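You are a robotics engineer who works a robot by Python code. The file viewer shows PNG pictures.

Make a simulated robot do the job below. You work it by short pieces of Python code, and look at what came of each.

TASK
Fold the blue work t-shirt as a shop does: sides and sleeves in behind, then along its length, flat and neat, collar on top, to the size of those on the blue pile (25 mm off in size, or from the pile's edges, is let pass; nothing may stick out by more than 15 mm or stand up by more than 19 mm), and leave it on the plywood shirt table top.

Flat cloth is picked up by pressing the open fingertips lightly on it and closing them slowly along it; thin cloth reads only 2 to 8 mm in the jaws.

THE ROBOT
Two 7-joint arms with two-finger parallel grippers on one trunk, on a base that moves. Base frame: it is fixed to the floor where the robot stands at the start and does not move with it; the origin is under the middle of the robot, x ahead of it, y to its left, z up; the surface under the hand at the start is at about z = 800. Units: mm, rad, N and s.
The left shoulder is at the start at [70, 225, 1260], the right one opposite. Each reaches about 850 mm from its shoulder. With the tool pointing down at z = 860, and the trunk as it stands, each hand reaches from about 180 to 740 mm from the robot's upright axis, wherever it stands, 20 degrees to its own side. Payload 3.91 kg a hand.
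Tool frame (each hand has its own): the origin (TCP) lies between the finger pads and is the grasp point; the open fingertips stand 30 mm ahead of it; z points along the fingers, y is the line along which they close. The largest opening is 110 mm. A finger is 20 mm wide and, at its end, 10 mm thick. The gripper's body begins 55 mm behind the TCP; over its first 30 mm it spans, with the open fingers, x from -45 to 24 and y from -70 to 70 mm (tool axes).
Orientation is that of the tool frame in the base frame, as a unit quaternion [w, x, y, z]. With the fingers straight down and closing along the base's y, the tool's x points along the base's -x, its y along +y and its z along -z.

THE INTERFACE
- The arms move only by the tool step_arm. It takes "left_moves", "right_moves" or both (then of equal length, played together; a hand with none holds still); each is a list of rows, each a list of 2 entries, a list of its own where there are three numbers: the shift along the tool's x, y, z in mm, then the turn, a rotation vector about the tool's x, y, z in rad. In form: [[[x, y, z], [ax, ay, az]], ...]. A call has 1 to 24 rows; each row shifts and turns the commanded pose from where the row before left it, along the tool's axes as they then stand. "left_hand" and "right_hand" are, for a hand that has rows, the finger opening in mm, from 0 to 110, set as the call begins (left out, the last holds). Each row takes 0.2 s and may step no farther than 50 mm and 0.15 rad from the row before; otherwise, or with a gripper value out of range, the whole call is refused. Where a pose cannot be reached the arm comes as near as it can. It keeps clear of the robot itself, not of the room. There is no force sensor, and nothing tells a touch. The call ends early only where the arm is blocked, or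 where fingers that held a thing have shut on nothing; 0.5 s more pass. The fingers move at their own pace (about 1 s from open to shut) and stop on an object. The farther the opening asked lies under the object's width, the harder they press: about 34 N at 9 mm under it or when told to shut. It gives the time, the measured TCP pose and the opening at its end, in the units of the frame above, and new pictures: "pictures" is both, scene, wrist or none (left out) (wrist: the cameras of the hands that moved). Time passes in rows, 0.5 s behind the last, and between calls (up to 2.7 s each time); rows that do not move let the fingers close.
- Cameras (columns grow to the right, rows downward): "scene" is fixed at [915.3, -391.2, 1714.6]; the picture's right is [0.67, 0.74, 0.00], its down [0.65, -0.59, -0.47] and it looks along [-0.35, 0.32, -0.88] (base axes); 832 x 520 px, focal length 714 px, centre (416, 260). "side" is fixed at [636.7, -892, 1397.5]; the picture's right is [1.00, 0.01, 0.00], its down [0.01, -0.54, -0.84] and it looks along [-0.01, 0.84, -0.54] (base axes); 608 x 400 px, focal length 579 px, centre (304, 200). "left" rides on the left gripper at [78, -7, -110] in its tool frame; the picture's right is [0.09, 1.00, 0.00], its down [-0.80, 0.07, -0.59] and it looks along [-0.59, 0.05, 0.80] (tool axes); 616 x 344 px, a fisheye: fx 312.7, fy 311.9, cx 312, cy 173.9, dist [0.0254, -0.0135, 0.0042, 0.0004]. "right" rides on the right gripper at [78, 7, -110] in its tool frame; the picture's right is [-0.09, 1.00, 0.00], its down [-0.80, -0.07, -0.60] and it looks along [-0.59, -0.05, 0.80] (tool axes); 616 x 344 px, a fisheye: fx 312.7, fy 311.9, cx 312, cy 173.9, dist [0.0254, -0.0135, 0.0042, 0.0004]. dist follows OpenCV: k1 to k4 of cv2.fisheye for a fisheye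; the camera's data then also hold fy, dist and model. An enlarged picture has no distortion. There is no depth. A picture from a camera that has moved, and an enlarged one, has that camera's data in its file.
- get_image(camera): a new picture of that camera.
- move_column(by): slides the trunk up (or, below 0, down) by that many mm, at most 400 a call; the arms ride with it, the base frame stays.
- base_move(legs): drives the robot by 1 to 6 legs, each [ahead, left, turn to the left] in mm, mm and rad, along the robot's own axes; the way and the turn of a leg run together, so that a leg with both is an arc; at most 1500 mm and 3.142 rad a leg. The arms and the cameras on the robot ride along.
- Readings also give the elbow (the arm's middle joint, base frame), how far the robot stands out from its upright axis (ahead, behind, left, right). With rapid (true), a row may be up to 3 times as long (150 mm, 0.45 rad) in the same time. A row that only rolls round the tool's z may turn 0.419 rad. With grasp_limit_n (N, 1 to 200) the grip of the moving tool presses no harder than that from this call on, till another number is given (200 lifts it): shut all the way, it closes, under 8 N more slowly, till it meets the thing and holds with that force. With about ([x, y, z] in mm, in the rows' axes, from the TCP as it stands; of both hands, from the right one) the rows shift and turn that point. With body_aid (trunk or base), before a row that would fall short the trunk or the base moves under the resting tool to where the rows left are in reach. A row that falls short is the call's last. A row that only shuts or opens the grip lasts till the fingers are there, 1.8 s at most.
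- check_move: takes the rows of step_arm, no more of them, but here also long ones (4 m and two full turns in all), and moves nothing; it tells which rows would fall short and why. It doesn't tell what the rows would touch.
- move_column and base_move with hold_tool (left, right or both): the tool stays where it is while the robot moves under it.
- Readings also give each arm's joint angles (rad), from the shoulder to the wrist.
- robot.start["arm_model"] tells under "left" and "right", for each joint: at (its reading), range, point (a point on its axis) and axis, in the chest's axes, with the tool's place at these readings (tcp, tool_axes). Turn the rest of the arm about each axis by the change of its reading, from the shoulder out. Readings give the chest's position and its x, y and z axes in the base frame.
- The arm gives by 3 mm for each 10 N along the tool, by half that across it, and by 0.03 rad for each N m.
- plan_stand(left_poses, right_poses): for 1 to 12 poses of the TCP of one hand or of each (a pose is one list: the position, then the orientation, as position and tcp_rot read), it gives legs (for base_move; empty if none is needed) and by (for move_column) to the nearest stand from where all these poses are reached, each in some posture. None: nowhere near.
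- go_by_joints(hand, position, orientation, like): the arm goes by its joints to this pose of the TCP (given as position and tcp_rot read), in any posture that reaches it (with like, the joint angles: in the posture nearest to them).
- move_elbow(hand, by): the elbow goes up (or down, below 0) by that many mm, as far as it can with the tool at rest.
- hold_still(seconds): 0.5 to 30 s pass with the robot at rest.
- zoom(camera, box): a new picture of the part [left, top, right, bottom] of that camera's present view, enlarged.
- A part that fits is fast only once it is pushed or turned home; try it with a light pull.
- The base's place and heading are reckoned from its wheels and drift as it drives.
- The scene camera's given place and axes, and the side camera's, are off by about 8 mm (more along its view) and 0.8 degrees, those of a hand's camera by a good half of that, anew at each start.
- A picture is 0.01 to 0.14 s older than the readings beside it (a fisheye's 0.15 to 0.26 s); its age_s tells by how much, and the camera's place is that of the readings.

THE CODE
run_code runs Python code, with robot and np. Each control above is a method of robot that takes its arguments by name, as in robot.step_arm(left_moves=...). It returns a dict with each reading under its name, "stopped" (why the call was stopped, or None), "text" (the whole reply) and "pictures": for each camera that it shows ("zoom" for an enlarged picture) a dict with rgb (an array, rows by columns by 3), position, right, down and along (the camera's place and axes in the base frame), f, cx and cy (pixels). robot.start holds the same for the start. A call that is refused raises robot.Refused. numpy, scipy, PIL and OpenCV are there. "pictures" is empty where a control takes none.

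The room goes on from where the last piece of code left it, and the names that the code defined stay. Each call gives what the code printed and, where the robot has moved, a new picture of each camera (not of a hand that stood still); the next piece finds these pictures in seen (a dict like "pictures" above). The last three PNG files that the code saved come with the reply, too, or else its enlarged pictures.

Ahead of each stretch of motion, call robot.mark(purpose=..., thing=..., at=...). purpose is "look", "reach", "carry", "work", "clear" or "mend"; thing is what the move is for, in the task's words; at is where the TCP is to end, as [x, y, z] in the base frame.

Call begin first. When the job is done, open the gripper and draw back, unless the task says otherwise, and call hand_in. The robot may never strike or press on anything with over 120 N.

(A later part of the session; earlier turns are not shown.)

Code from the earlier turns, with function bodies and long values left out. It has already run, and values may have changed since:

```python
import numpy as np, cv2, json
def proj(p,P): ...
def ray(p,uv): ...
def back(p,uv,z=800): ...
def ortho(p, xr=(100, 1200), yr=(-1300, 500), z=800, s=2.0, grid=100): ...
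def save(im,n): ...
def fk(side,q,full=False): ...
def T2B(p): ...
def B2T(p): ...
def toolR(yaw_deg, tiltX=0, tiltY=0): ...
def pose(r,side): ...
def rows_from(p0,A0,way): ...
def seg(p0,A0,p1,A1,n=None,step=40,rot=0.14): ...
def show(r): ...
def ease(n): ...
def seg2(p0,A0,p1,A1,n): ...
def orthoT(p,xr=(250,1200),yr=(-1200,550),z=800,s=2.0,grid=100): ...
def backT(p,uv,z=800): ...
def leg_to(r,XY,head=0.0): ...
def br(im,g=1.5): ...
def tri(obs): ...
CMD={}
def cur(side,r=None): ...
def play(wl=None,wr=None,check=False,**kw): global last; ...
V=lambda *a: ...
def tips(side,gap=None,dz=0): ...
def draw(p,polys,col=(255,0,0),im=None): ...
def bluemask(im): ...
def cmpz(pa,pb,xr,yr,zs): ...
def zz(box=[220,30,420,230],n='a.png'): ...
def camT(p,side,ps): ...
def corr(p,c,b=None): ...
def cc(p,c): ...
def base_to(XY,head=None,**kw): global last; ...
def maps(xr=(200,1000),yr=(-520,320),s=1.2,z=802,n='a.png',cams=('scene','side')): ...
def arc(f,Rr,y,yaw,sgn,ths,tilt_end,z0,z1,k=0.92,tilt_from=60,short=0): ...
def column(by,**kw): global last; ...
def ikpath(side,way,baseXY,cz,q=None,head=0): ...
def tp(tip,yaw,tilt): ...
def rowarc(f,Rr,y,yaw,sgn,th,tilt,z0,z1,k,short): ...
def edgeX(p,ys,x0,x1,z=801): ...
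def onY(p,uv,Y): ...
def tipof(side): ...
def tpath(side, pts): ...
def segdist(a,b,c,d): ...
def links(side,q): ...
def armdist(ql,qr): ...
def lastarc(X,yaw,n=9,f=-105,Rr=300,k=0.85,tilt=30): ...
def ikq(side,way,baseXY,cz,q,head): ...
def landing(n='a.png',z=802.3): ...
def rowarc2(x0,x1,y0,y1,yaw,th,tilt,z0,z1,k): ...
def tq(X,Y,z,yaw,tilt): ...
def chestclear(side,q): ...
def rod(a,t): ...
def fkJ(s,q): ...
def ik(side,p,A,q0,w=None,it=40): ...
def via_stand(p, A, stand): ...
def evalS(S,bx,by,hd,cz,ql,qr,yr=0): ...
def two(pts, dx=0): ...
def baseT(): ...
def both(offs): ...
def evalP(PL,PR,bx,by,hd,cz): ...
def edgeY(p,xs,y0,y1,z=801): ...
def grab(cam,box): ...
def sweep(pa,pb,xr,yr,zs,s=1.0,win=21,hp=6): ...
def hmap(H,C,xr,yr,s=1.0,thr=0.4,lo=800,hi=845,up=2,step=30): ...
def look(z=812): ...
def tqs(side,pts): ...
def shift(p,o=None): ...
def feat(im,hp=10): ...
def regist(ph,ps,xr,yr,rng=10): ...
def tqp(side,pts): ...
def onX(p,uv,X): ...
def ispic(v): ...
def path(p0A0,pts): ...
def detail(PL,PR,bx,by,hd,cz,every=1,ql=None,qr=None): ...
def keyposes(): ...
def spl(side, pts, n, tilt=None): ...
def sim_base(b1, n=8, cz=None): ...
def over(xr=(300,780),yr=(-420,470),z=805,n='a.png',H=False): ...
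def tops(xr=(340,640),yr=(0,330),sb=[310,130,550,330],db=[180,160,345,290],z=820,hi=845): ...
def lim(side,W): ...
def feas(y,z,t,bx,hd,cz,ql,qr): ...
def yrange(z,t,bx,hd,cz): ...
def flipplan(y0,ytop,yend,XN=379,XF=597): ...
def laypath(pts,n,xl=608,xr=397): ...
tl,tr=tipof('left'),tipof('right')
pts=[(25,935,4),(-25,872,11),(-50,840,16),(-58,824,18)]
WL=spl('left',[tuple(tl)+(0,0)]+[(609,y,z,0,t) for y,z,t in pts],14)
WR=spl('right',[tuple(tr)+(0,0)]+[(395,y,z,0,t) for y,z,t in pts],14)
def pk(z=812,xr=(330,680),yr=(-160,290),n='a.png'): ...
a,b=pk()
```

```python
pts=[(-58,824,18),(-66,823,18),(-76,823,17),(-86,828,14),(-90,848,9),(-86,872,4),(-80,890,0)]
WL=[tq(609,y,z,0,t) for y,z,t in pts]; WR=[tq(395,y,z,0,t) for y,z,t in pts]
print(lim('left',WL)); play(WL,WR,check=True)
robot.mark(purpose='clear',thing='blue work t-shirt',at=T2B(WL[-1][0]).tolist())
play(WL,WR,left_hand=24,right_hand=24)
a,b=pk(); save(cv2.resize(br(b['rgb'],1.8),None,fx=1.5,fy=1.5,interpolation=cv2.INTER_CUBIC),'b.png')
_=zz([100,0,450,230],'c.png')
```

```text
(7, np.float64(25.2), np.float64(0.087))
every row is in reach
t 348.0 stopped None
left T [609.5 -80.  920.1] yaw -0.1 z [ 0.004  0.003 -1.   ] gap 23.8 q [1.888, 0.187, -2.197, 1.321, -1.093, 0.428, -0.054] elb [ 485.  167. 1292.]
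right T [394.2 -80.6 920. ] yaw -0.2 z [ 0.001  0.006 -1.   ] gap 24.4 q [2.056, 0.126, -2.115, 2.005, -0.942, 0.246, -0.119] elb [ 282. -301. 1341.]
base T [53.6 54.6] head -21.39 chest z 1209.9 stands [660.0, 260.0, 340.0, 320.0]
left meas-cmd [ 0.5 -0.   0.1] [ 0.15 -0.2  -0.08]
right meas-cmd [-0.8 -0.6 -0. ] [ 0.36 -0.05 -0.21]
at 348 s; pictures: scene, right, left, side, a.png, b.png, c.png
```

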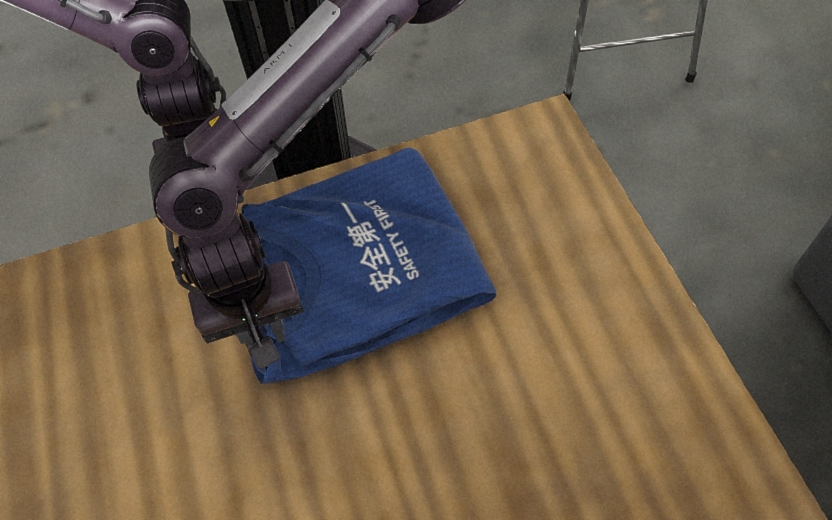

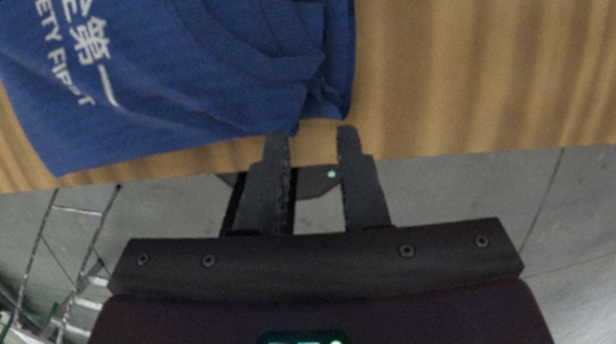

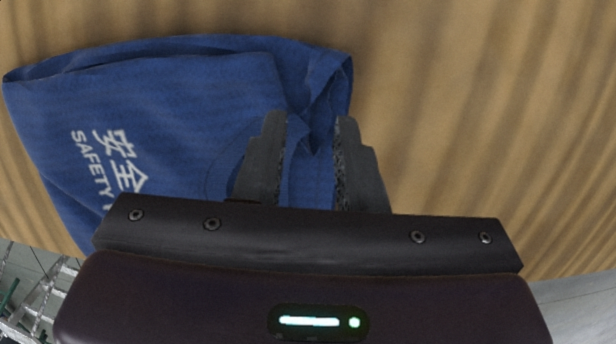

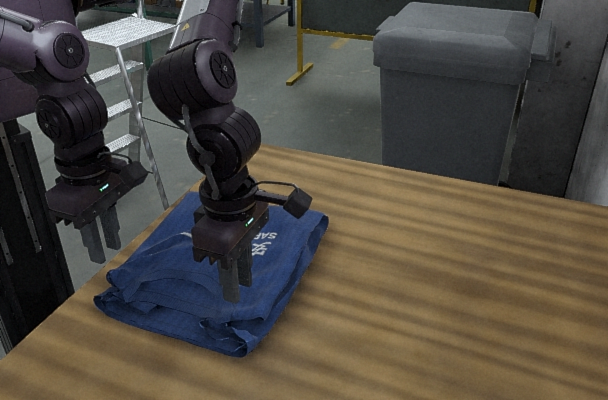

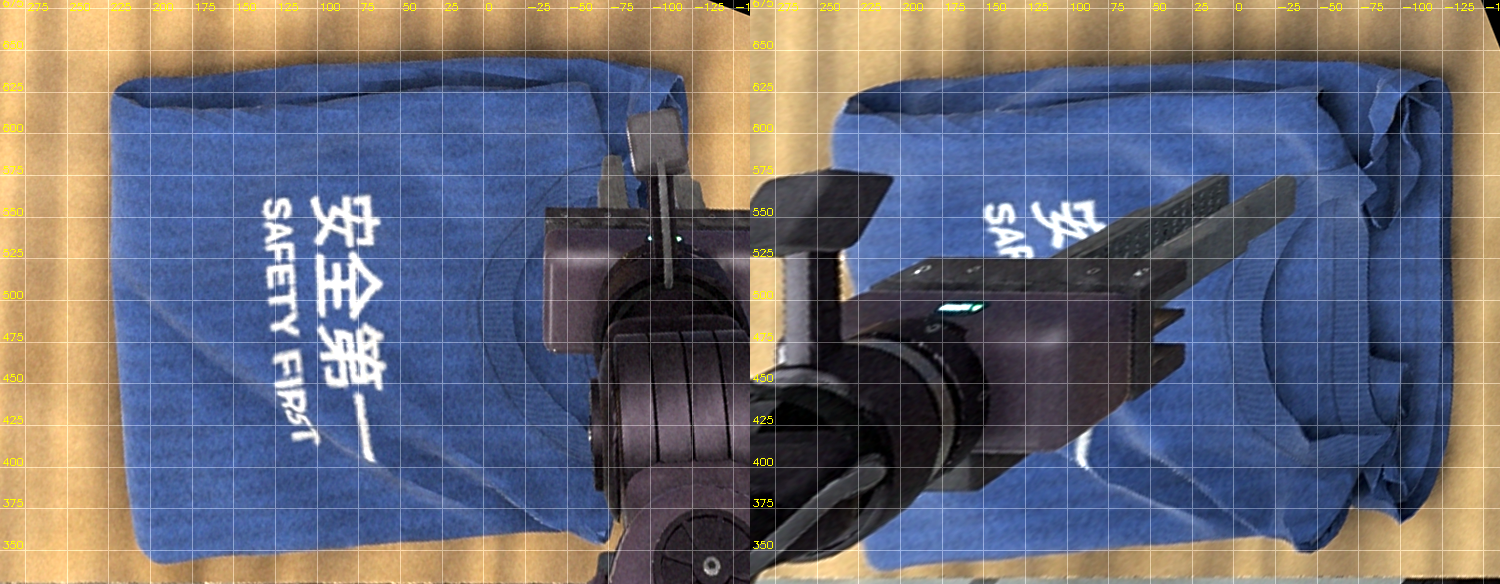

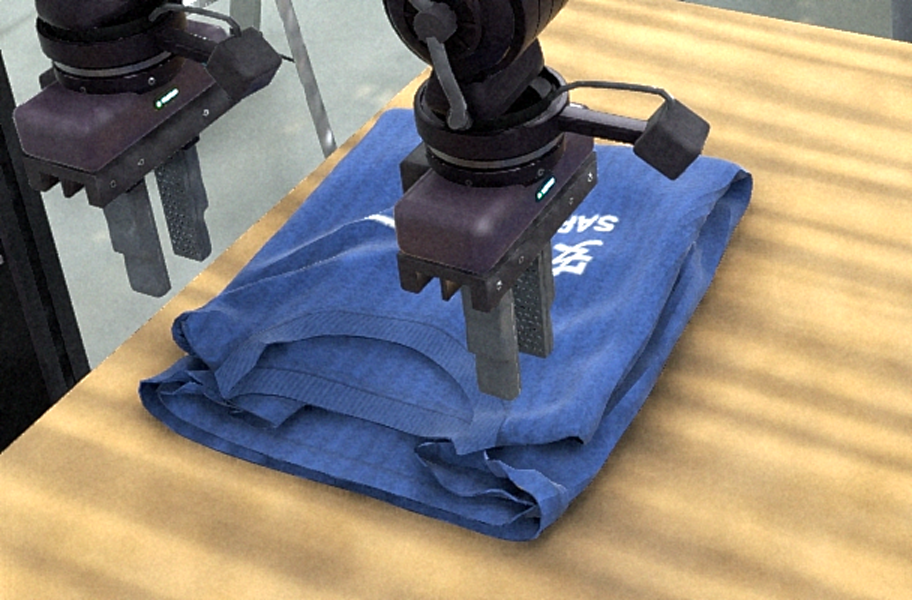

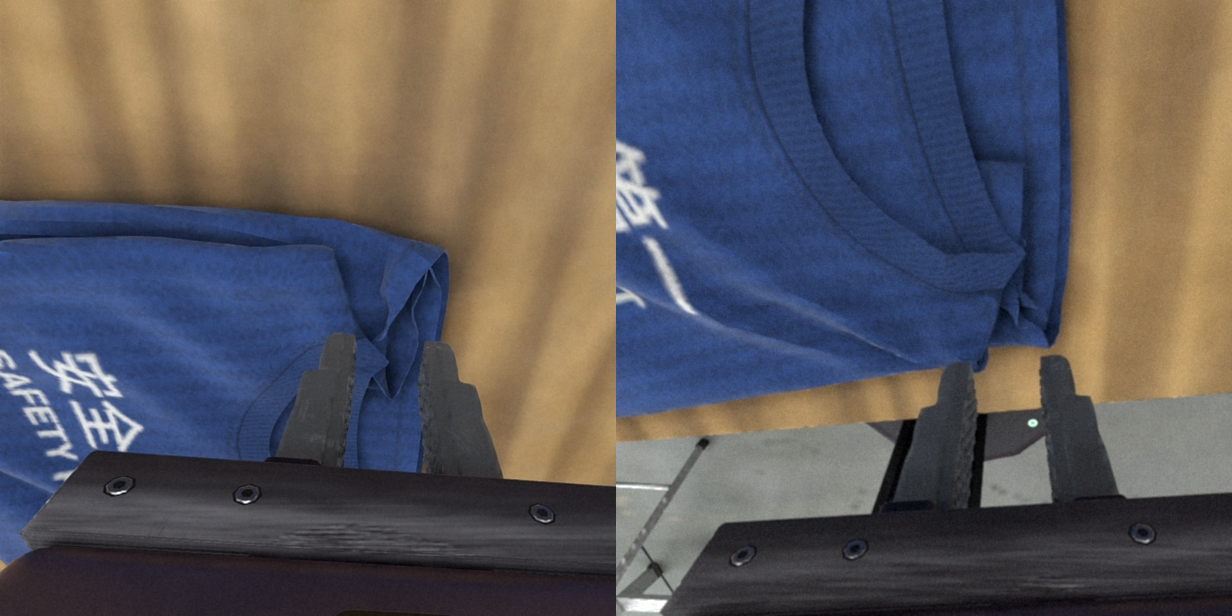

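```python
d=grab('side',[85,255,285,365]); save(cv2.resize(br(d['rgb'],2.1),None,fx=2,fy=2,interpolation=cv2.INTER_CUBIC),'b.png')
zl=grab('left',[190,20,400,220]); zr=grab('right',[200,0,400,170])
pl=cc(robot.get_image(camera='left')['pictures']['left'],'left'); pr=cc(robot.get_image(camera='right')['pictures']['right'],'right')
save(np.hstack([br(zl['rgb'],1.9),br(zr['rgb'],1.9)]),'c.png')
save(np.hstack([br(orthoT(q,(330,680),(-150,240),815,0.5,25),1.8) for q in (pl,pr)]),'a.png')
```

```text
at 348 s; pictures: b.png, c.png, a.png
```

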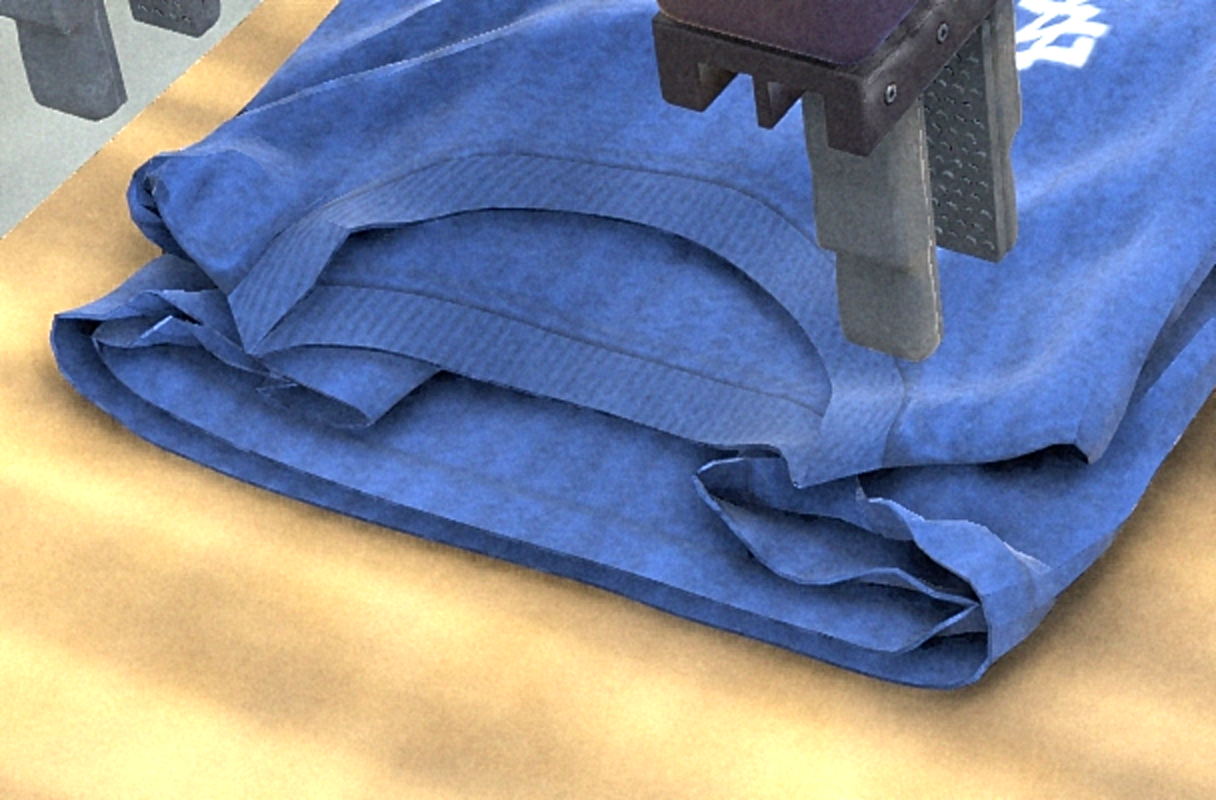

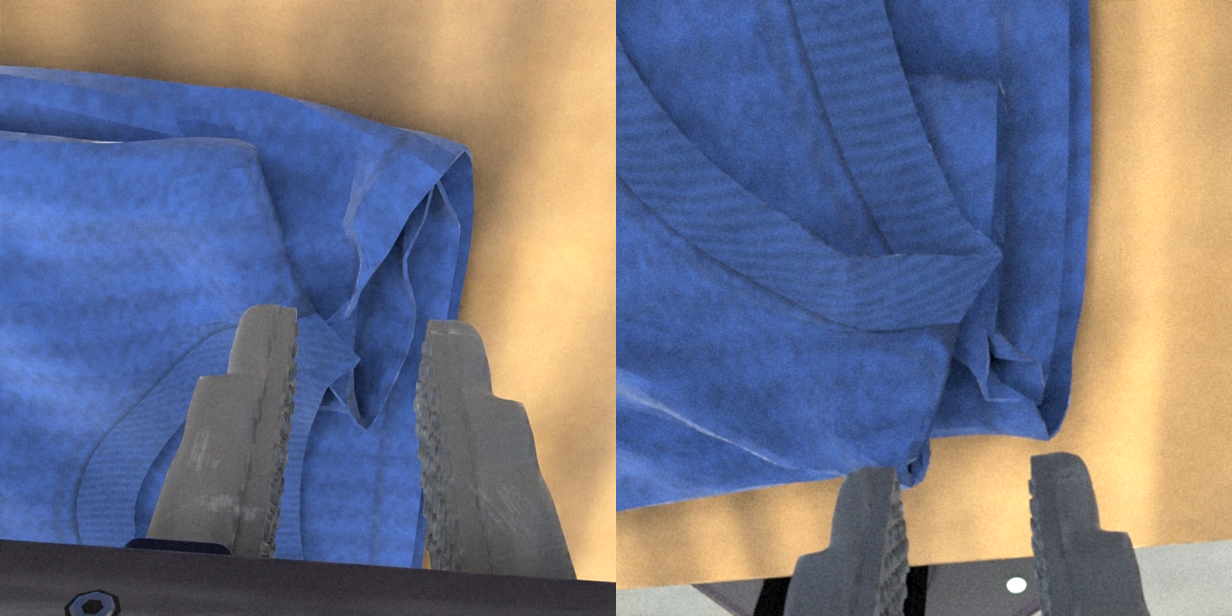

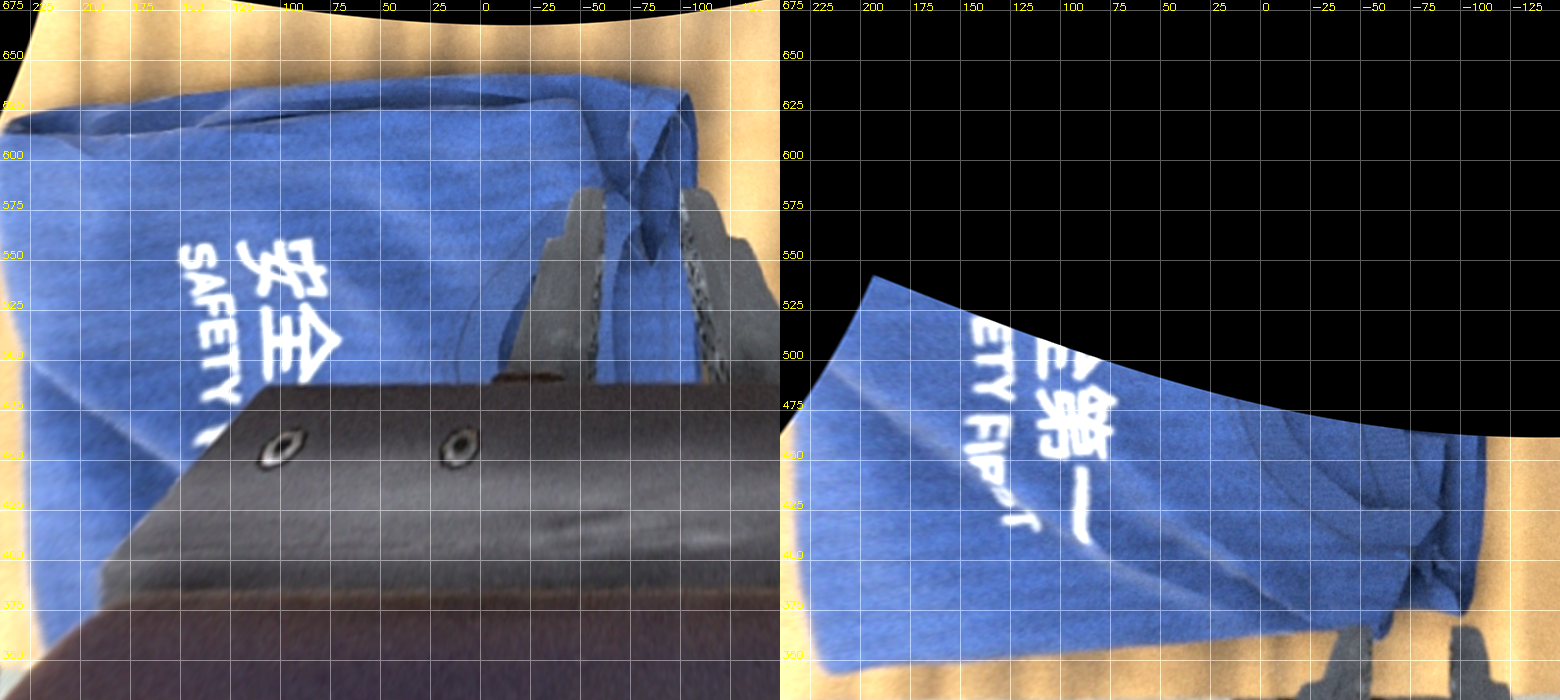

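```python
WL=spl('left',[(609,-80,890,0),(604,30,885,0),(592,118,858,0),(590,125,828,0),(590,125,807.5,0)],14)
WR=spl('right',[(395,-80,890,0,0),(440,-78,890,0,4),(550,-60,878,0,12),(607,-45,858,0,15)],14)
# let the left hand lead
WR=[CMD['right']]*2+WR; WL=WL+[WL[-1]]*2
print(lim('left',WL),lim('right',WR),evalP(WL,WR,*baseT(),-21.39,1211))
_=detail(WL,WR,*baseT(),-21.39,1211,2)
play(WL,WR,check=True)
```

```text
(16, np.float64(26.5), np.float64(0.0)) (16, np.float64(19.5), np.float64(0.025)) (0, 0, 125, 214)
0 [609. -69. 920.] 0 [395. -80. 920.] 0 129 261 214 [ 1.9  0.2 -2.2  1.3 -1.1  0.4 -0.1] [ 2.   0.1 -2.1  2.  -0.9  0.3 -0.1]
2 [608. -37. 919.] 0 [404. -80. 920.] 0 127 270 219 [ 1.9  0.3 -2.2  1.4 -1.1  0.4 -0.1] [ 2.   0.1 -2.1  1.9 -0.9  0.3 -0.2]
4 [606.   3. 917.] 0 [430. -80. 920.] 0 127 282 228 [ 1.9  0.4 -2.2  1.5 -1.1  0.4 -0.1] [ 2.   0.1 -2.2  1.9 -0.9  0.3 -0.2]
6 [602.  48. 913.] 0 [464. -79. 919.] 0 147 295 238 [ 2.   0.5 -2.3  1.6 -1.1  0.3 -0.1] [ 2.   0.1 -2.2  1.7 -0.9  0.4 -0.3]
8 [596.  97. 901.] 0 [502. -74. 915.] 0 188 304 239 [ 2.   0.7 -2.3  1.7 -1.   0.2 -0.2] [ 1.9  0.1 -2.2  1.6 -0.8  0.4 -0.4]
10 [591. 121. 881.] 0 [540. -68. 909.] 0 195 310 237 [ 2.   0.7 -2.4  1.8 -1.   0.2 -0.2] [ 1.9 -0.  -2.2  1.4 -0.8  0.5 -0.4]
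12 [590. 125. 849.] 0 [573. -62. 901.] 0 187 313 234 [ 1.9  0.7 -2.4  1.7 -0.9  0.2 -0.2] [ 1.8 -0.1 -2.2  1.2 -0.8  0.6 -0.5]
14 [590. 125. 838.] 0 [598. -55. 891.] 0 180 314 230 [ 1.9  0.7 -2.4  1.7 -0.9  0.1 -0.2] [ 1.8 -0.2 -2.3  1.  -0.8  0.7 -0.5]
every row is in reach
at 348 s; pictures: scene, side
```

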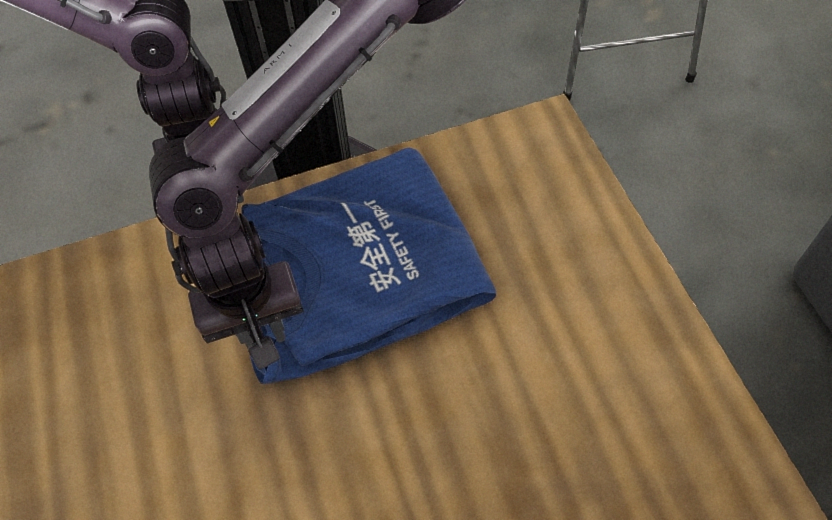

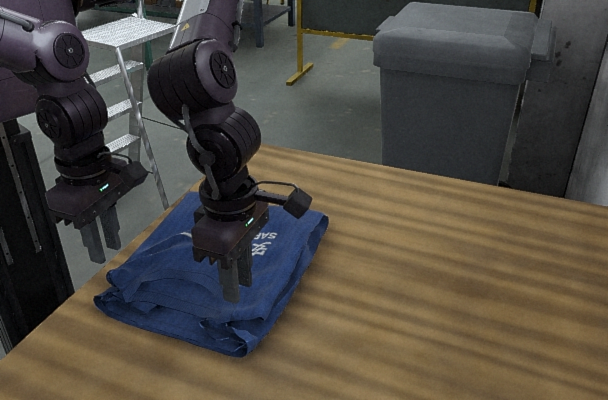

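```python
print(tipof('left'), tipof('right'), baseT())
print(len(WL), len(WR))
```

```text
[609. -80. 890.] [395. -80. 890.] [53.6146888  54.56367972]
16 16
at 348 s; pictures: none, as the robot has not moved
```

```python
a=robot.get_image(camera='scene')['pictures']['scene']; b=robot.get_image(camera='side')['pictures']['side']
save(a['rgb'],'s.png')
a,b=pk()
save(br(np.hstack([cv2.resize(a['rgb'],(800,620)),cv2.resize(b['rgb'],(782,620))]),1.4),'b.png')
for w in WL[::3]+[WL[-1]]: print('L',B2T(w[0]+30*w[1][:,2]).round(0))
for w in WR[::3]+[WR[-1]]: print('R',B2T(w[0]+30*w[1][:,2]).round(0))
```

```text
L [592. 158. 890.]
L [572. 204. 888.]
L [544. 264. 883.]
L [511. 321. 863.]
L [504. 331. 819.]
L [504. 331. 807.]
L [504. 331. 807.]
R [397.  69. 890.]
R [416.  78. 890.]
R [460.  99. 889.]
R [510. 128. 883.]
R [553. 158. 872.]
R [582. 179. 858.]
R [582. 179. 858.]
at 348 s; pictures: s.png, a.png, b.png
```

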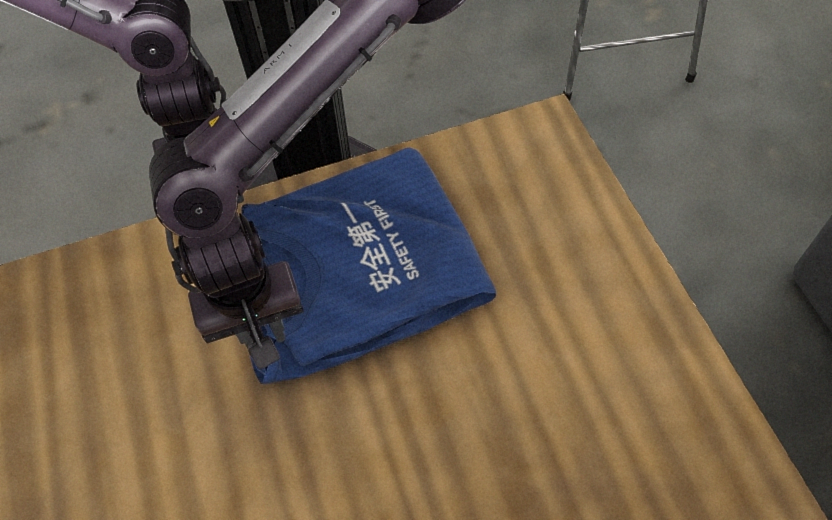

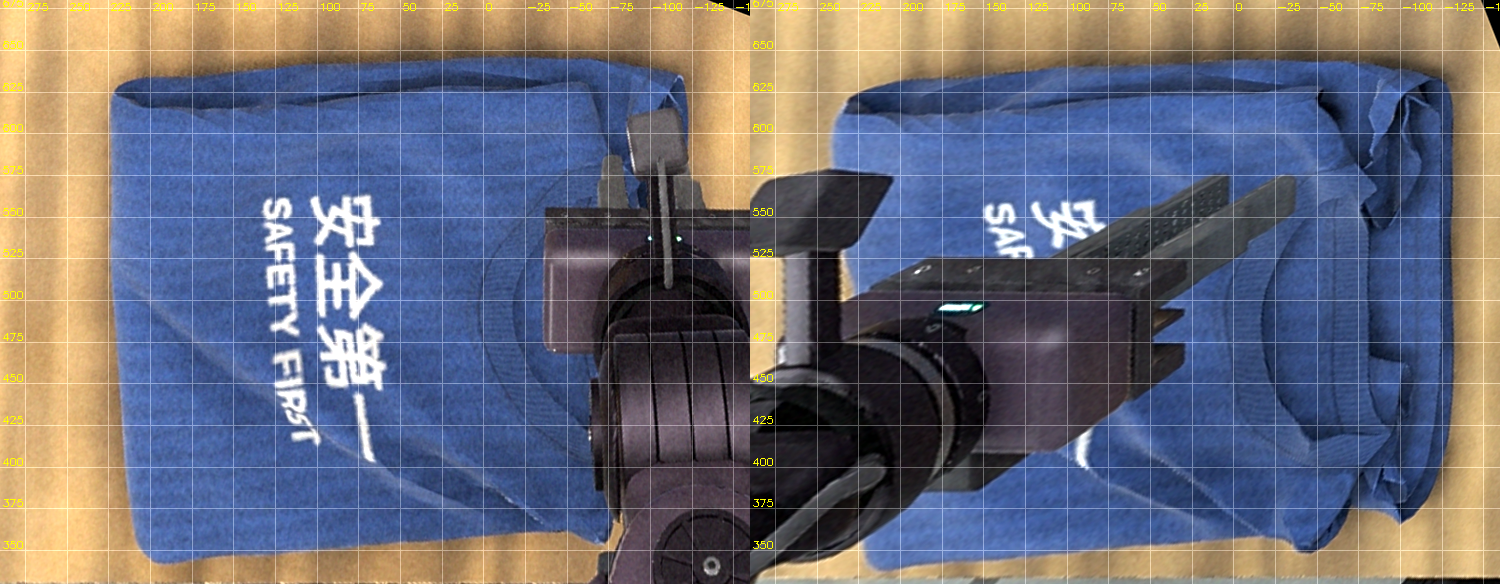

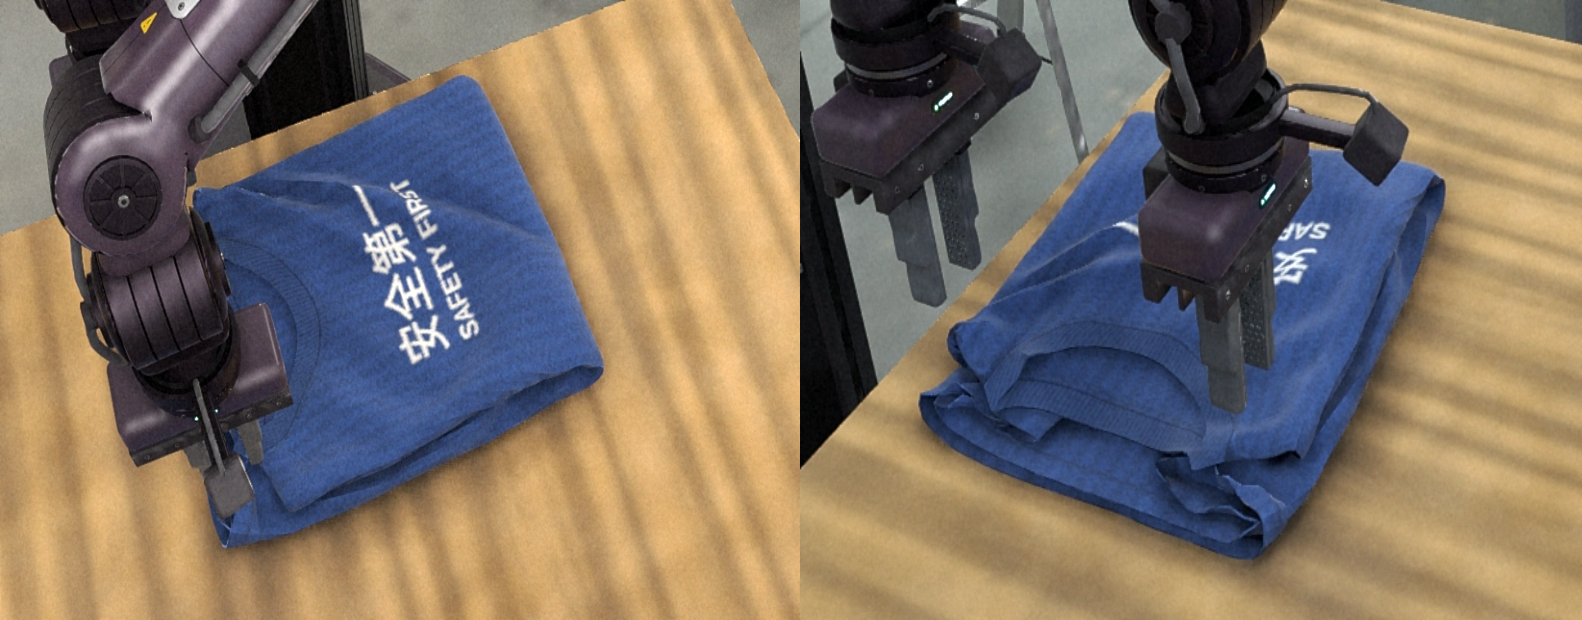

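```python
for w in WL[::3]+[WL[-1]]: print('L',(w[0]+30*w[1][:,2]).round(0))
for w in WR[::3]+[WR[-1]]: print('R',(w[0]+30*w[1][:,2]).round(0))
z1=robot.zoom(camera='side',box=[190,290,310,370])['pictures']['zoom']
z2=robot.zoom(camera='side',box=[100,240,220,320])['pictures']['zoom']
save(br(np.hstack([z1['rgb'],z2['rgb']]),1.7),'a.png')
a,b=zz([200,60,440,260],'b.png')
```

```text
L [609. -69. 890.]
L [607. -18. 888.]
L [602.  48. 883.]
L [593. 113. 863.]
L [590. 125. 819.]
L [590. 125. 808.]
L [590. 125. 808.]
R [395. -80. 890.]
R [416. -79. 890.]
R [464. -76. 889.]
R [521. -66. 883.]
R [573. -55. 872.]
R [607. -45. 858.]
R [607. -45. 858.]
at 348 s; pictures: a.png, b.png
```

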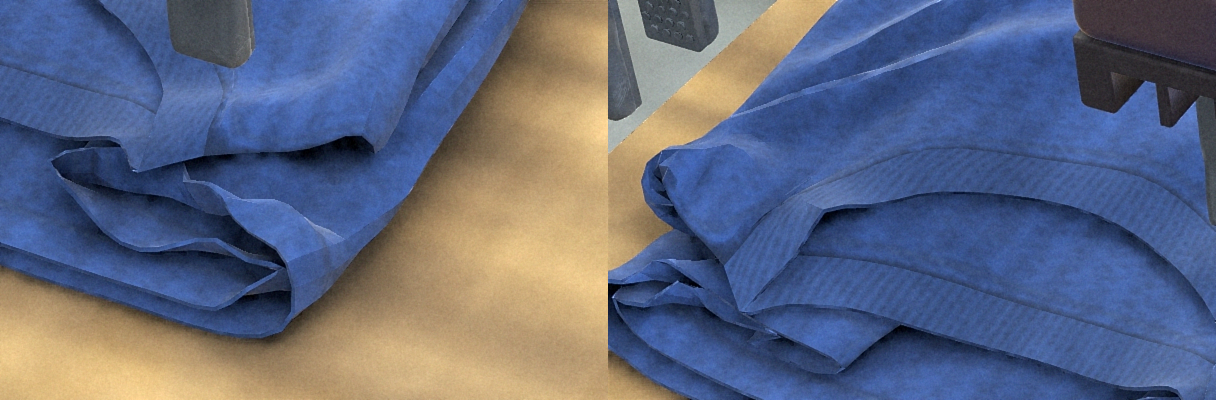

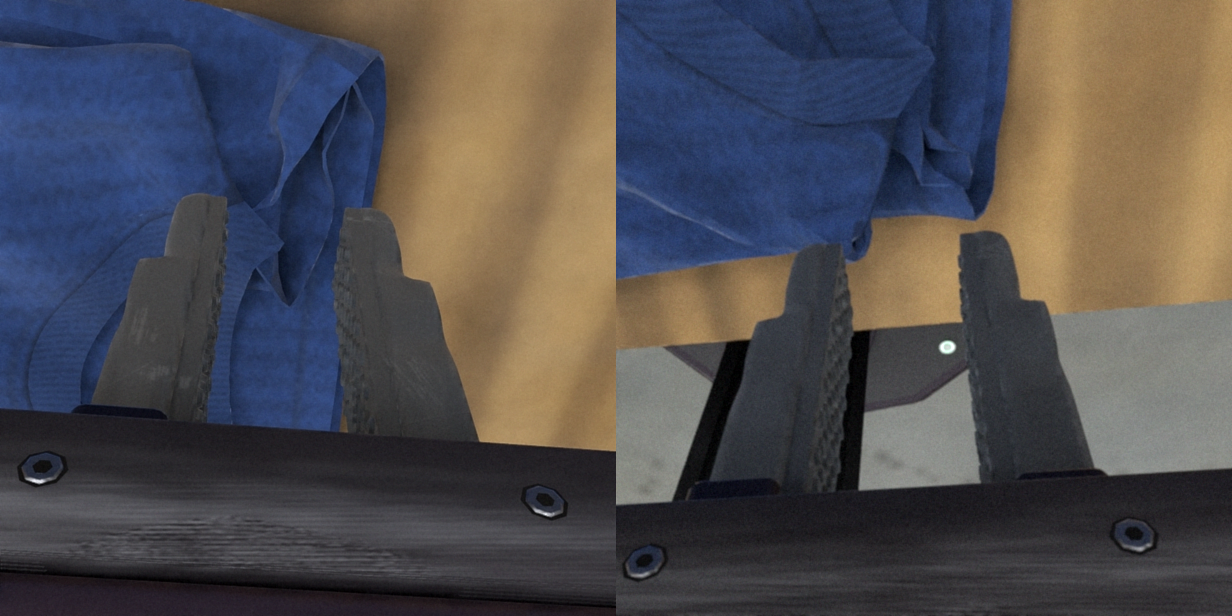

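```python
robot.mark(purpose='reach',thing='blue work t-shirt: pin it and reach the raised hem flap',at=T2B(WR[-1][0]).tolist())
r=play(WL,WR,left_hand=40)
p=grab('right',[200,60,440,260]); q=grab('side',[190,280,320,370])
save(br(np.hstack([p['rgb'],cv2.resize(q['rgb'],(890,616))]),1.6),'a.png')
```

```text
t 352.2 stopped None
left T [590.7 125.4 839.7] yaw -0.2 z [ 0.004  0.003 -1.   ] gap 39.8 q [1.775, 0.833, -2.203, 1.745, -1.075, 0.047, -0.312] elb [ 479.  355. 1241.]
right T [606.6 -54.5 887.6] yaw 0.2 z [ 0.004  0.255 -0.967] gap 24.4 q [1.758, -0.182, -2.255, 0.988, -0.771, 0.679, -0.548] elb [ 333. -224. 1251.]
base T [53.6 54.7] head -21.39 chest z 1209.4 stands [660.0, 260.0, 520.0, 290.0]
left meas-cmd [0.7 0.4 2.2] [ 0.16 -0.2  -0.21]
right meas-cmd [-0.4 -1.7  0.6] [-0.22 -0.28  0.17]
at 353 s; pictures: scene, right, left, side, a.png
```

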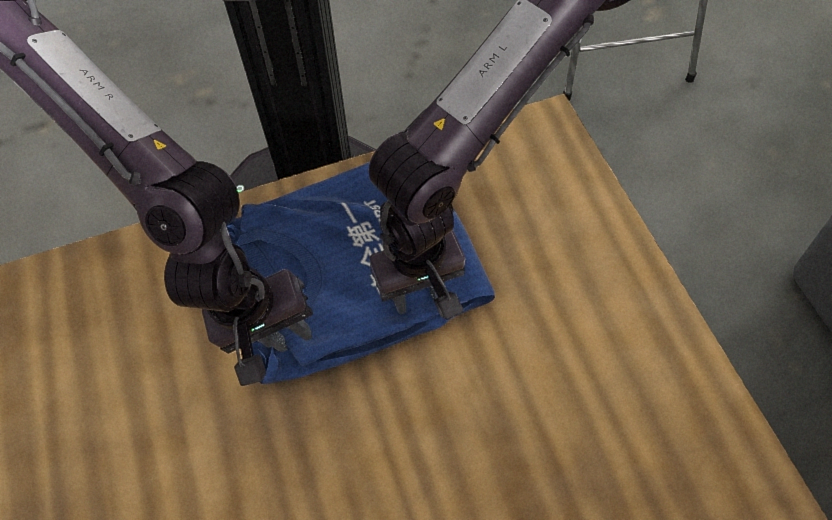

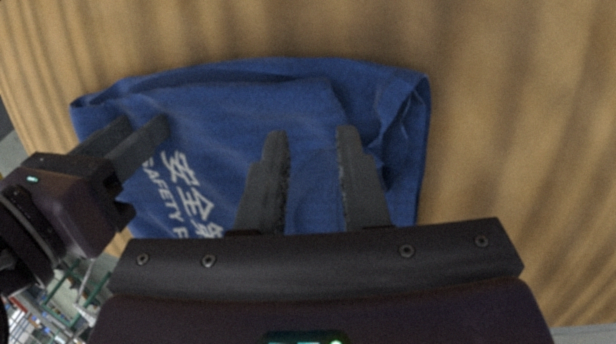

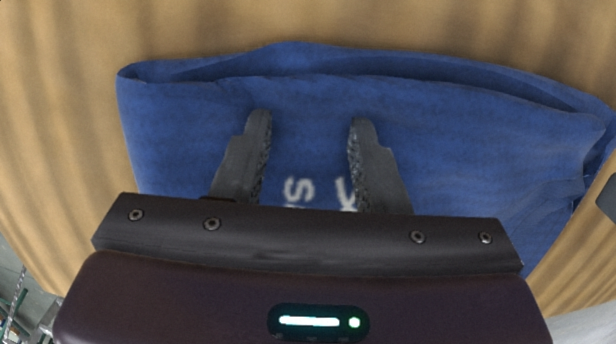

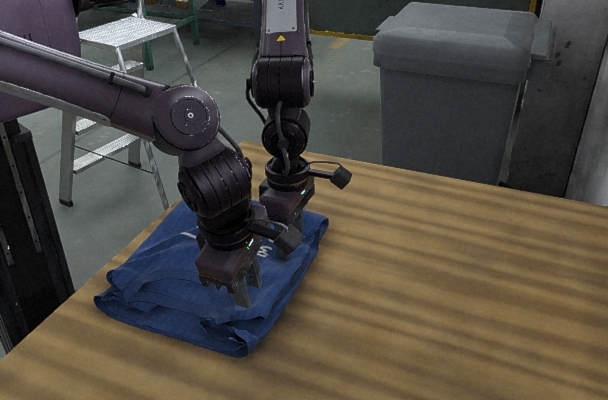

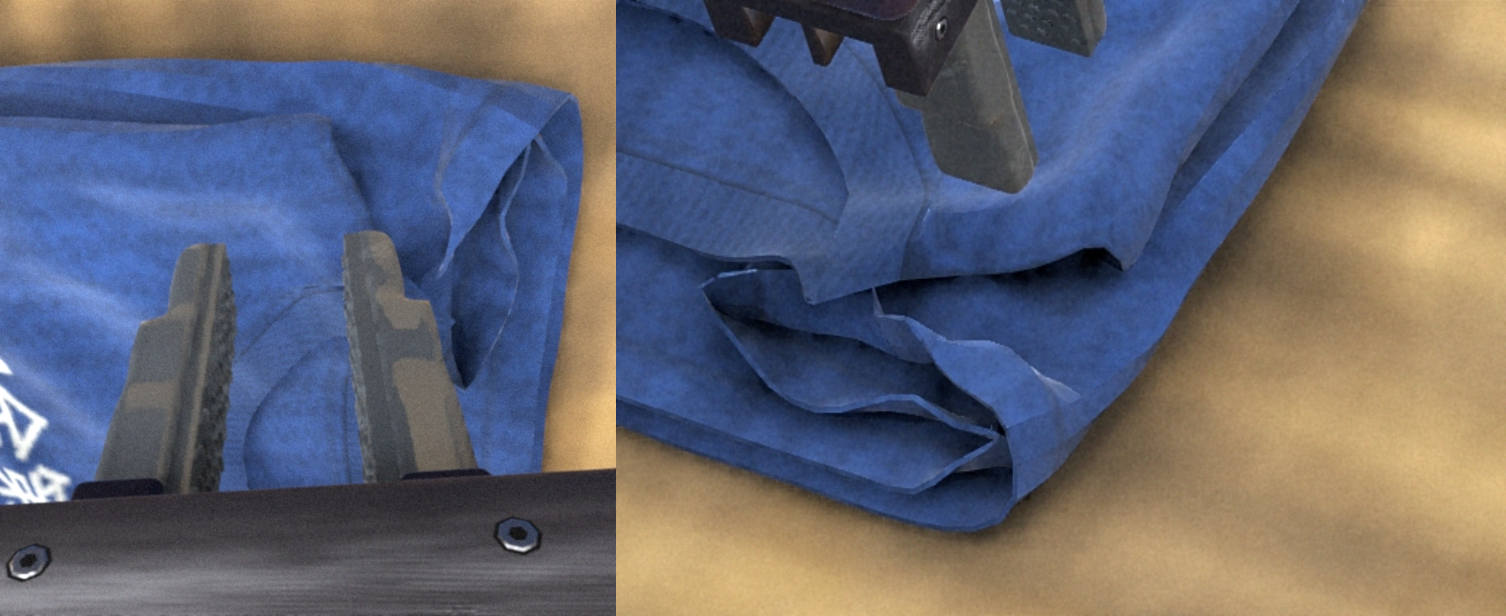

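```python
save(np.hstack([br(orthoT(p,(520,660),(-130,10),z,0.25,10),1.7) for z in (812,825)]),'a.png')
```

```text
at 353 s; pictures: a.png
```

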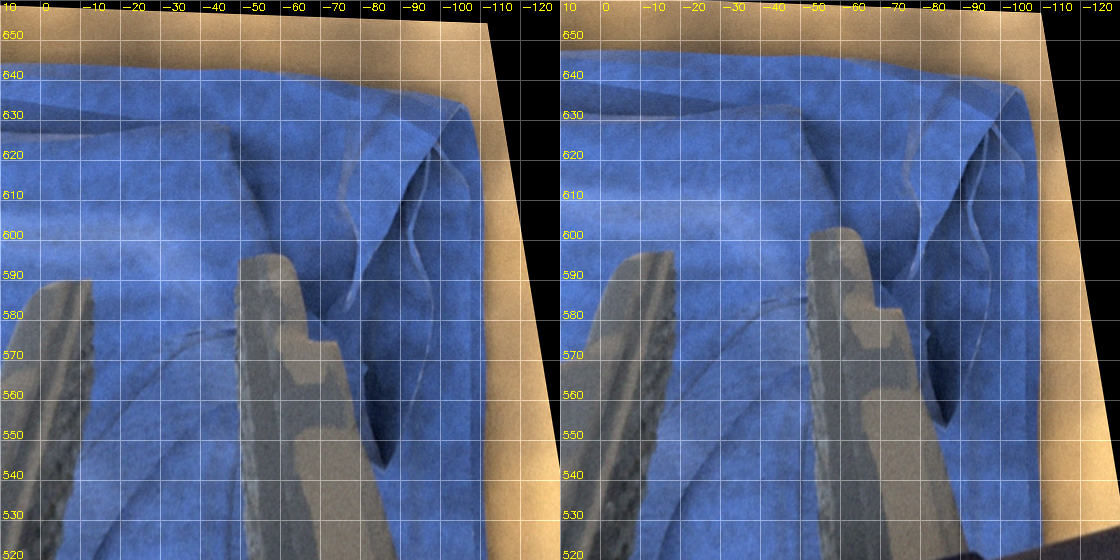

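```python
W=spl('right',[(607,-45,858,0,15),(606,-46.5,832,0,15),(606,-47,814,0,15)],5)
W+= [tq(606,-47-38*s,814-1.5*s,0,15) for s in ease(7)]
W+= [tq(606,-85,810.5,0,15),tq(606,-85,809.3,0,15)]
print(lim('right',W)); play(None,W,check=True)
robot.mark(purpose='work',thing='blue work t-shirt: stroke the raised hem flap flat',at=T2B(W[-1][0]).tolist())
r=play(None,W)
p=grab('right',[200,60,440,260]); q=grab('side',[190,280,320,370])
save(br(np.hstack([p['rgb'],cv2.resize(q['rgb'],(890,616))]),1.6),'a.png')
```

```text
(14, np.float64(10.9), np.float64(0.0))
every row is in reach
t 357.5 stopped None
left T [590.8 125.5 839.8] yaw -0.2 z [ 0.004  0.003 -1.   ] gap 39.8 q [1.772, 0.831, -2.204, 1.744, -1.073, 0.045, -0.314] elb [ 479.  354. 1242.]
right T [606.  -94.6 839.3] yaw 0.2 z [ 0.004  0.255 -0.967] gap 24.2 q [1.634, -0.131, -2.265, 0.911, -0.787, 0.628, -0.681] elb [ 334. -241. 1216.]
base T [53.6 54.7] head -21.39 chest z 1210.8 stands [680.0, 260.0, 520.0, 280.0]
left meas-cmd [0.8 0.5 2.3] [ 0.16 -0.2  -0.21]
right meas-cmd [ 0.  -1.8  1. ] [-0.22 -0.28  0.17]
at 357 s; pictures: scene, right, side, a.png
```

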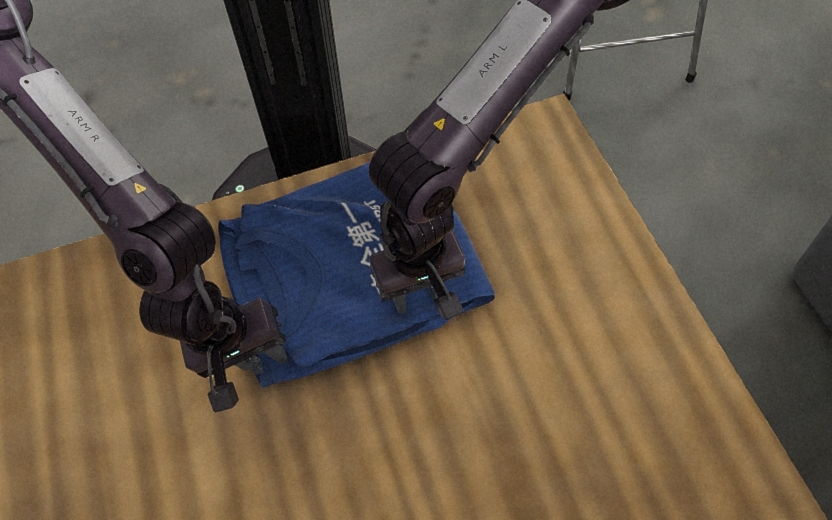

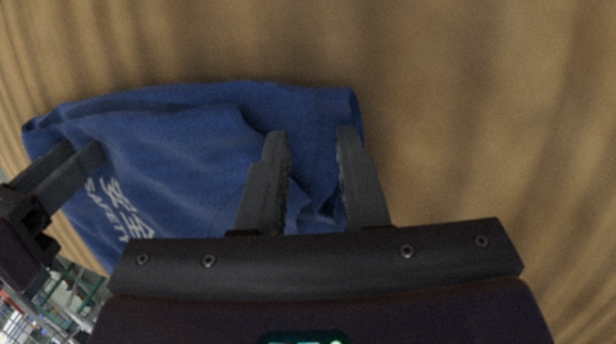

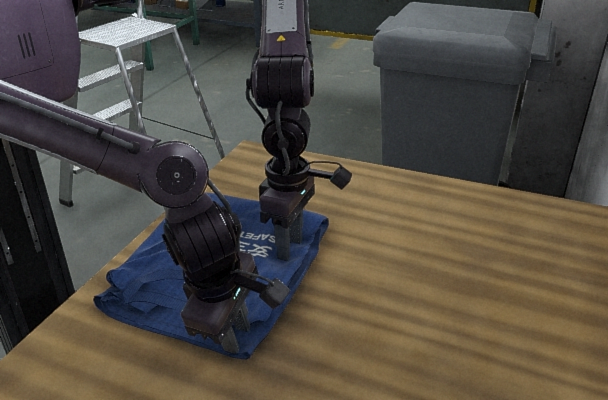

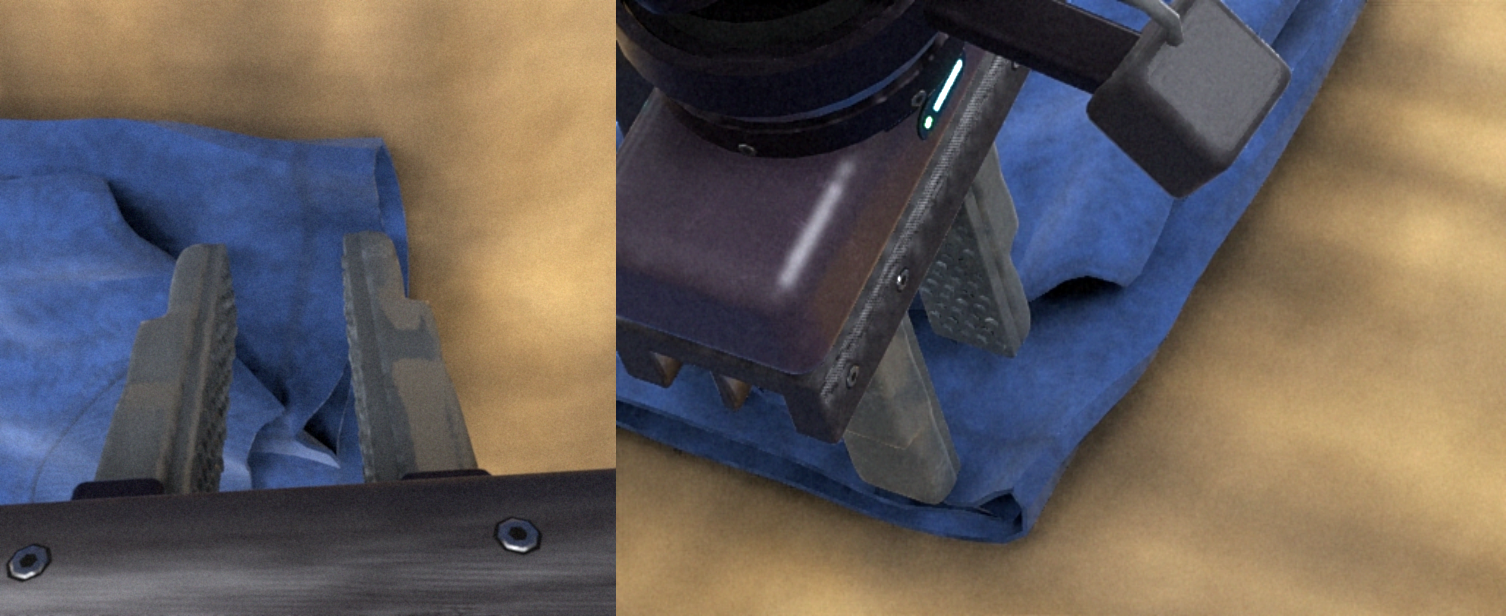

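```python
W=spl('right',[(606,-85,809.3,0,15),(605,-85,828,0,15),(590,-78,848,0,15),(568,-70,852,0,15)],7)
print(lim('right',W))
robot.mark(purpose='reach',thing='blue work t-shirt: inner tip of the far hem flap',at=T2B(W[-1][0]).tolist())
r=play(None,W)
p=grab('right',[200,60,440,260]); q=grab('side',[170,280,300,370])
save(br(np.hstack([p['rgb'],cv2.resize(q['rgb'],(890,616))]),1.6),'a.png')
save(np.hstack([br(orthoT(k,(500,660),(-130,-10),812,0.25,10),1.7) for k in (p,q)]),'b.png')
```

```text
(7, np.float64(13.4), np.float64(0.0))
t 359.2 stopped None
left T [590.8 125.5 839.8] yaw -0.2 z [ 0.004  0.003 -1.   ] gap 39.8 q [1.772, 0.831, -2.204, 1.744, -1.072, 0.045, -0.314] elb [ 479.  354. 1242.]
right T [566.9 -79.8 882.2] yaw 0.2 z [ 0.006  0.255 -0.967] gap 24.4 q [1.756, 0.005, -2.145, 1.232, -0.845, 0.504, -0.592] elb [ 320. -278. 1255.]
base T [53.6 54.6] head -21.39 chest z 1210.8 stands [640.0, 260.0, 520.0, 290.0]
left meas-cmd [0.8 0.5 2.3] [ 0.16 -0.2  -0.21]
right meas-cmd [-1.1 -2.   1.2] [-0.2  -0.39  0.15]
at 359 s; pictures: scene, right, side, a.png, b.png
```

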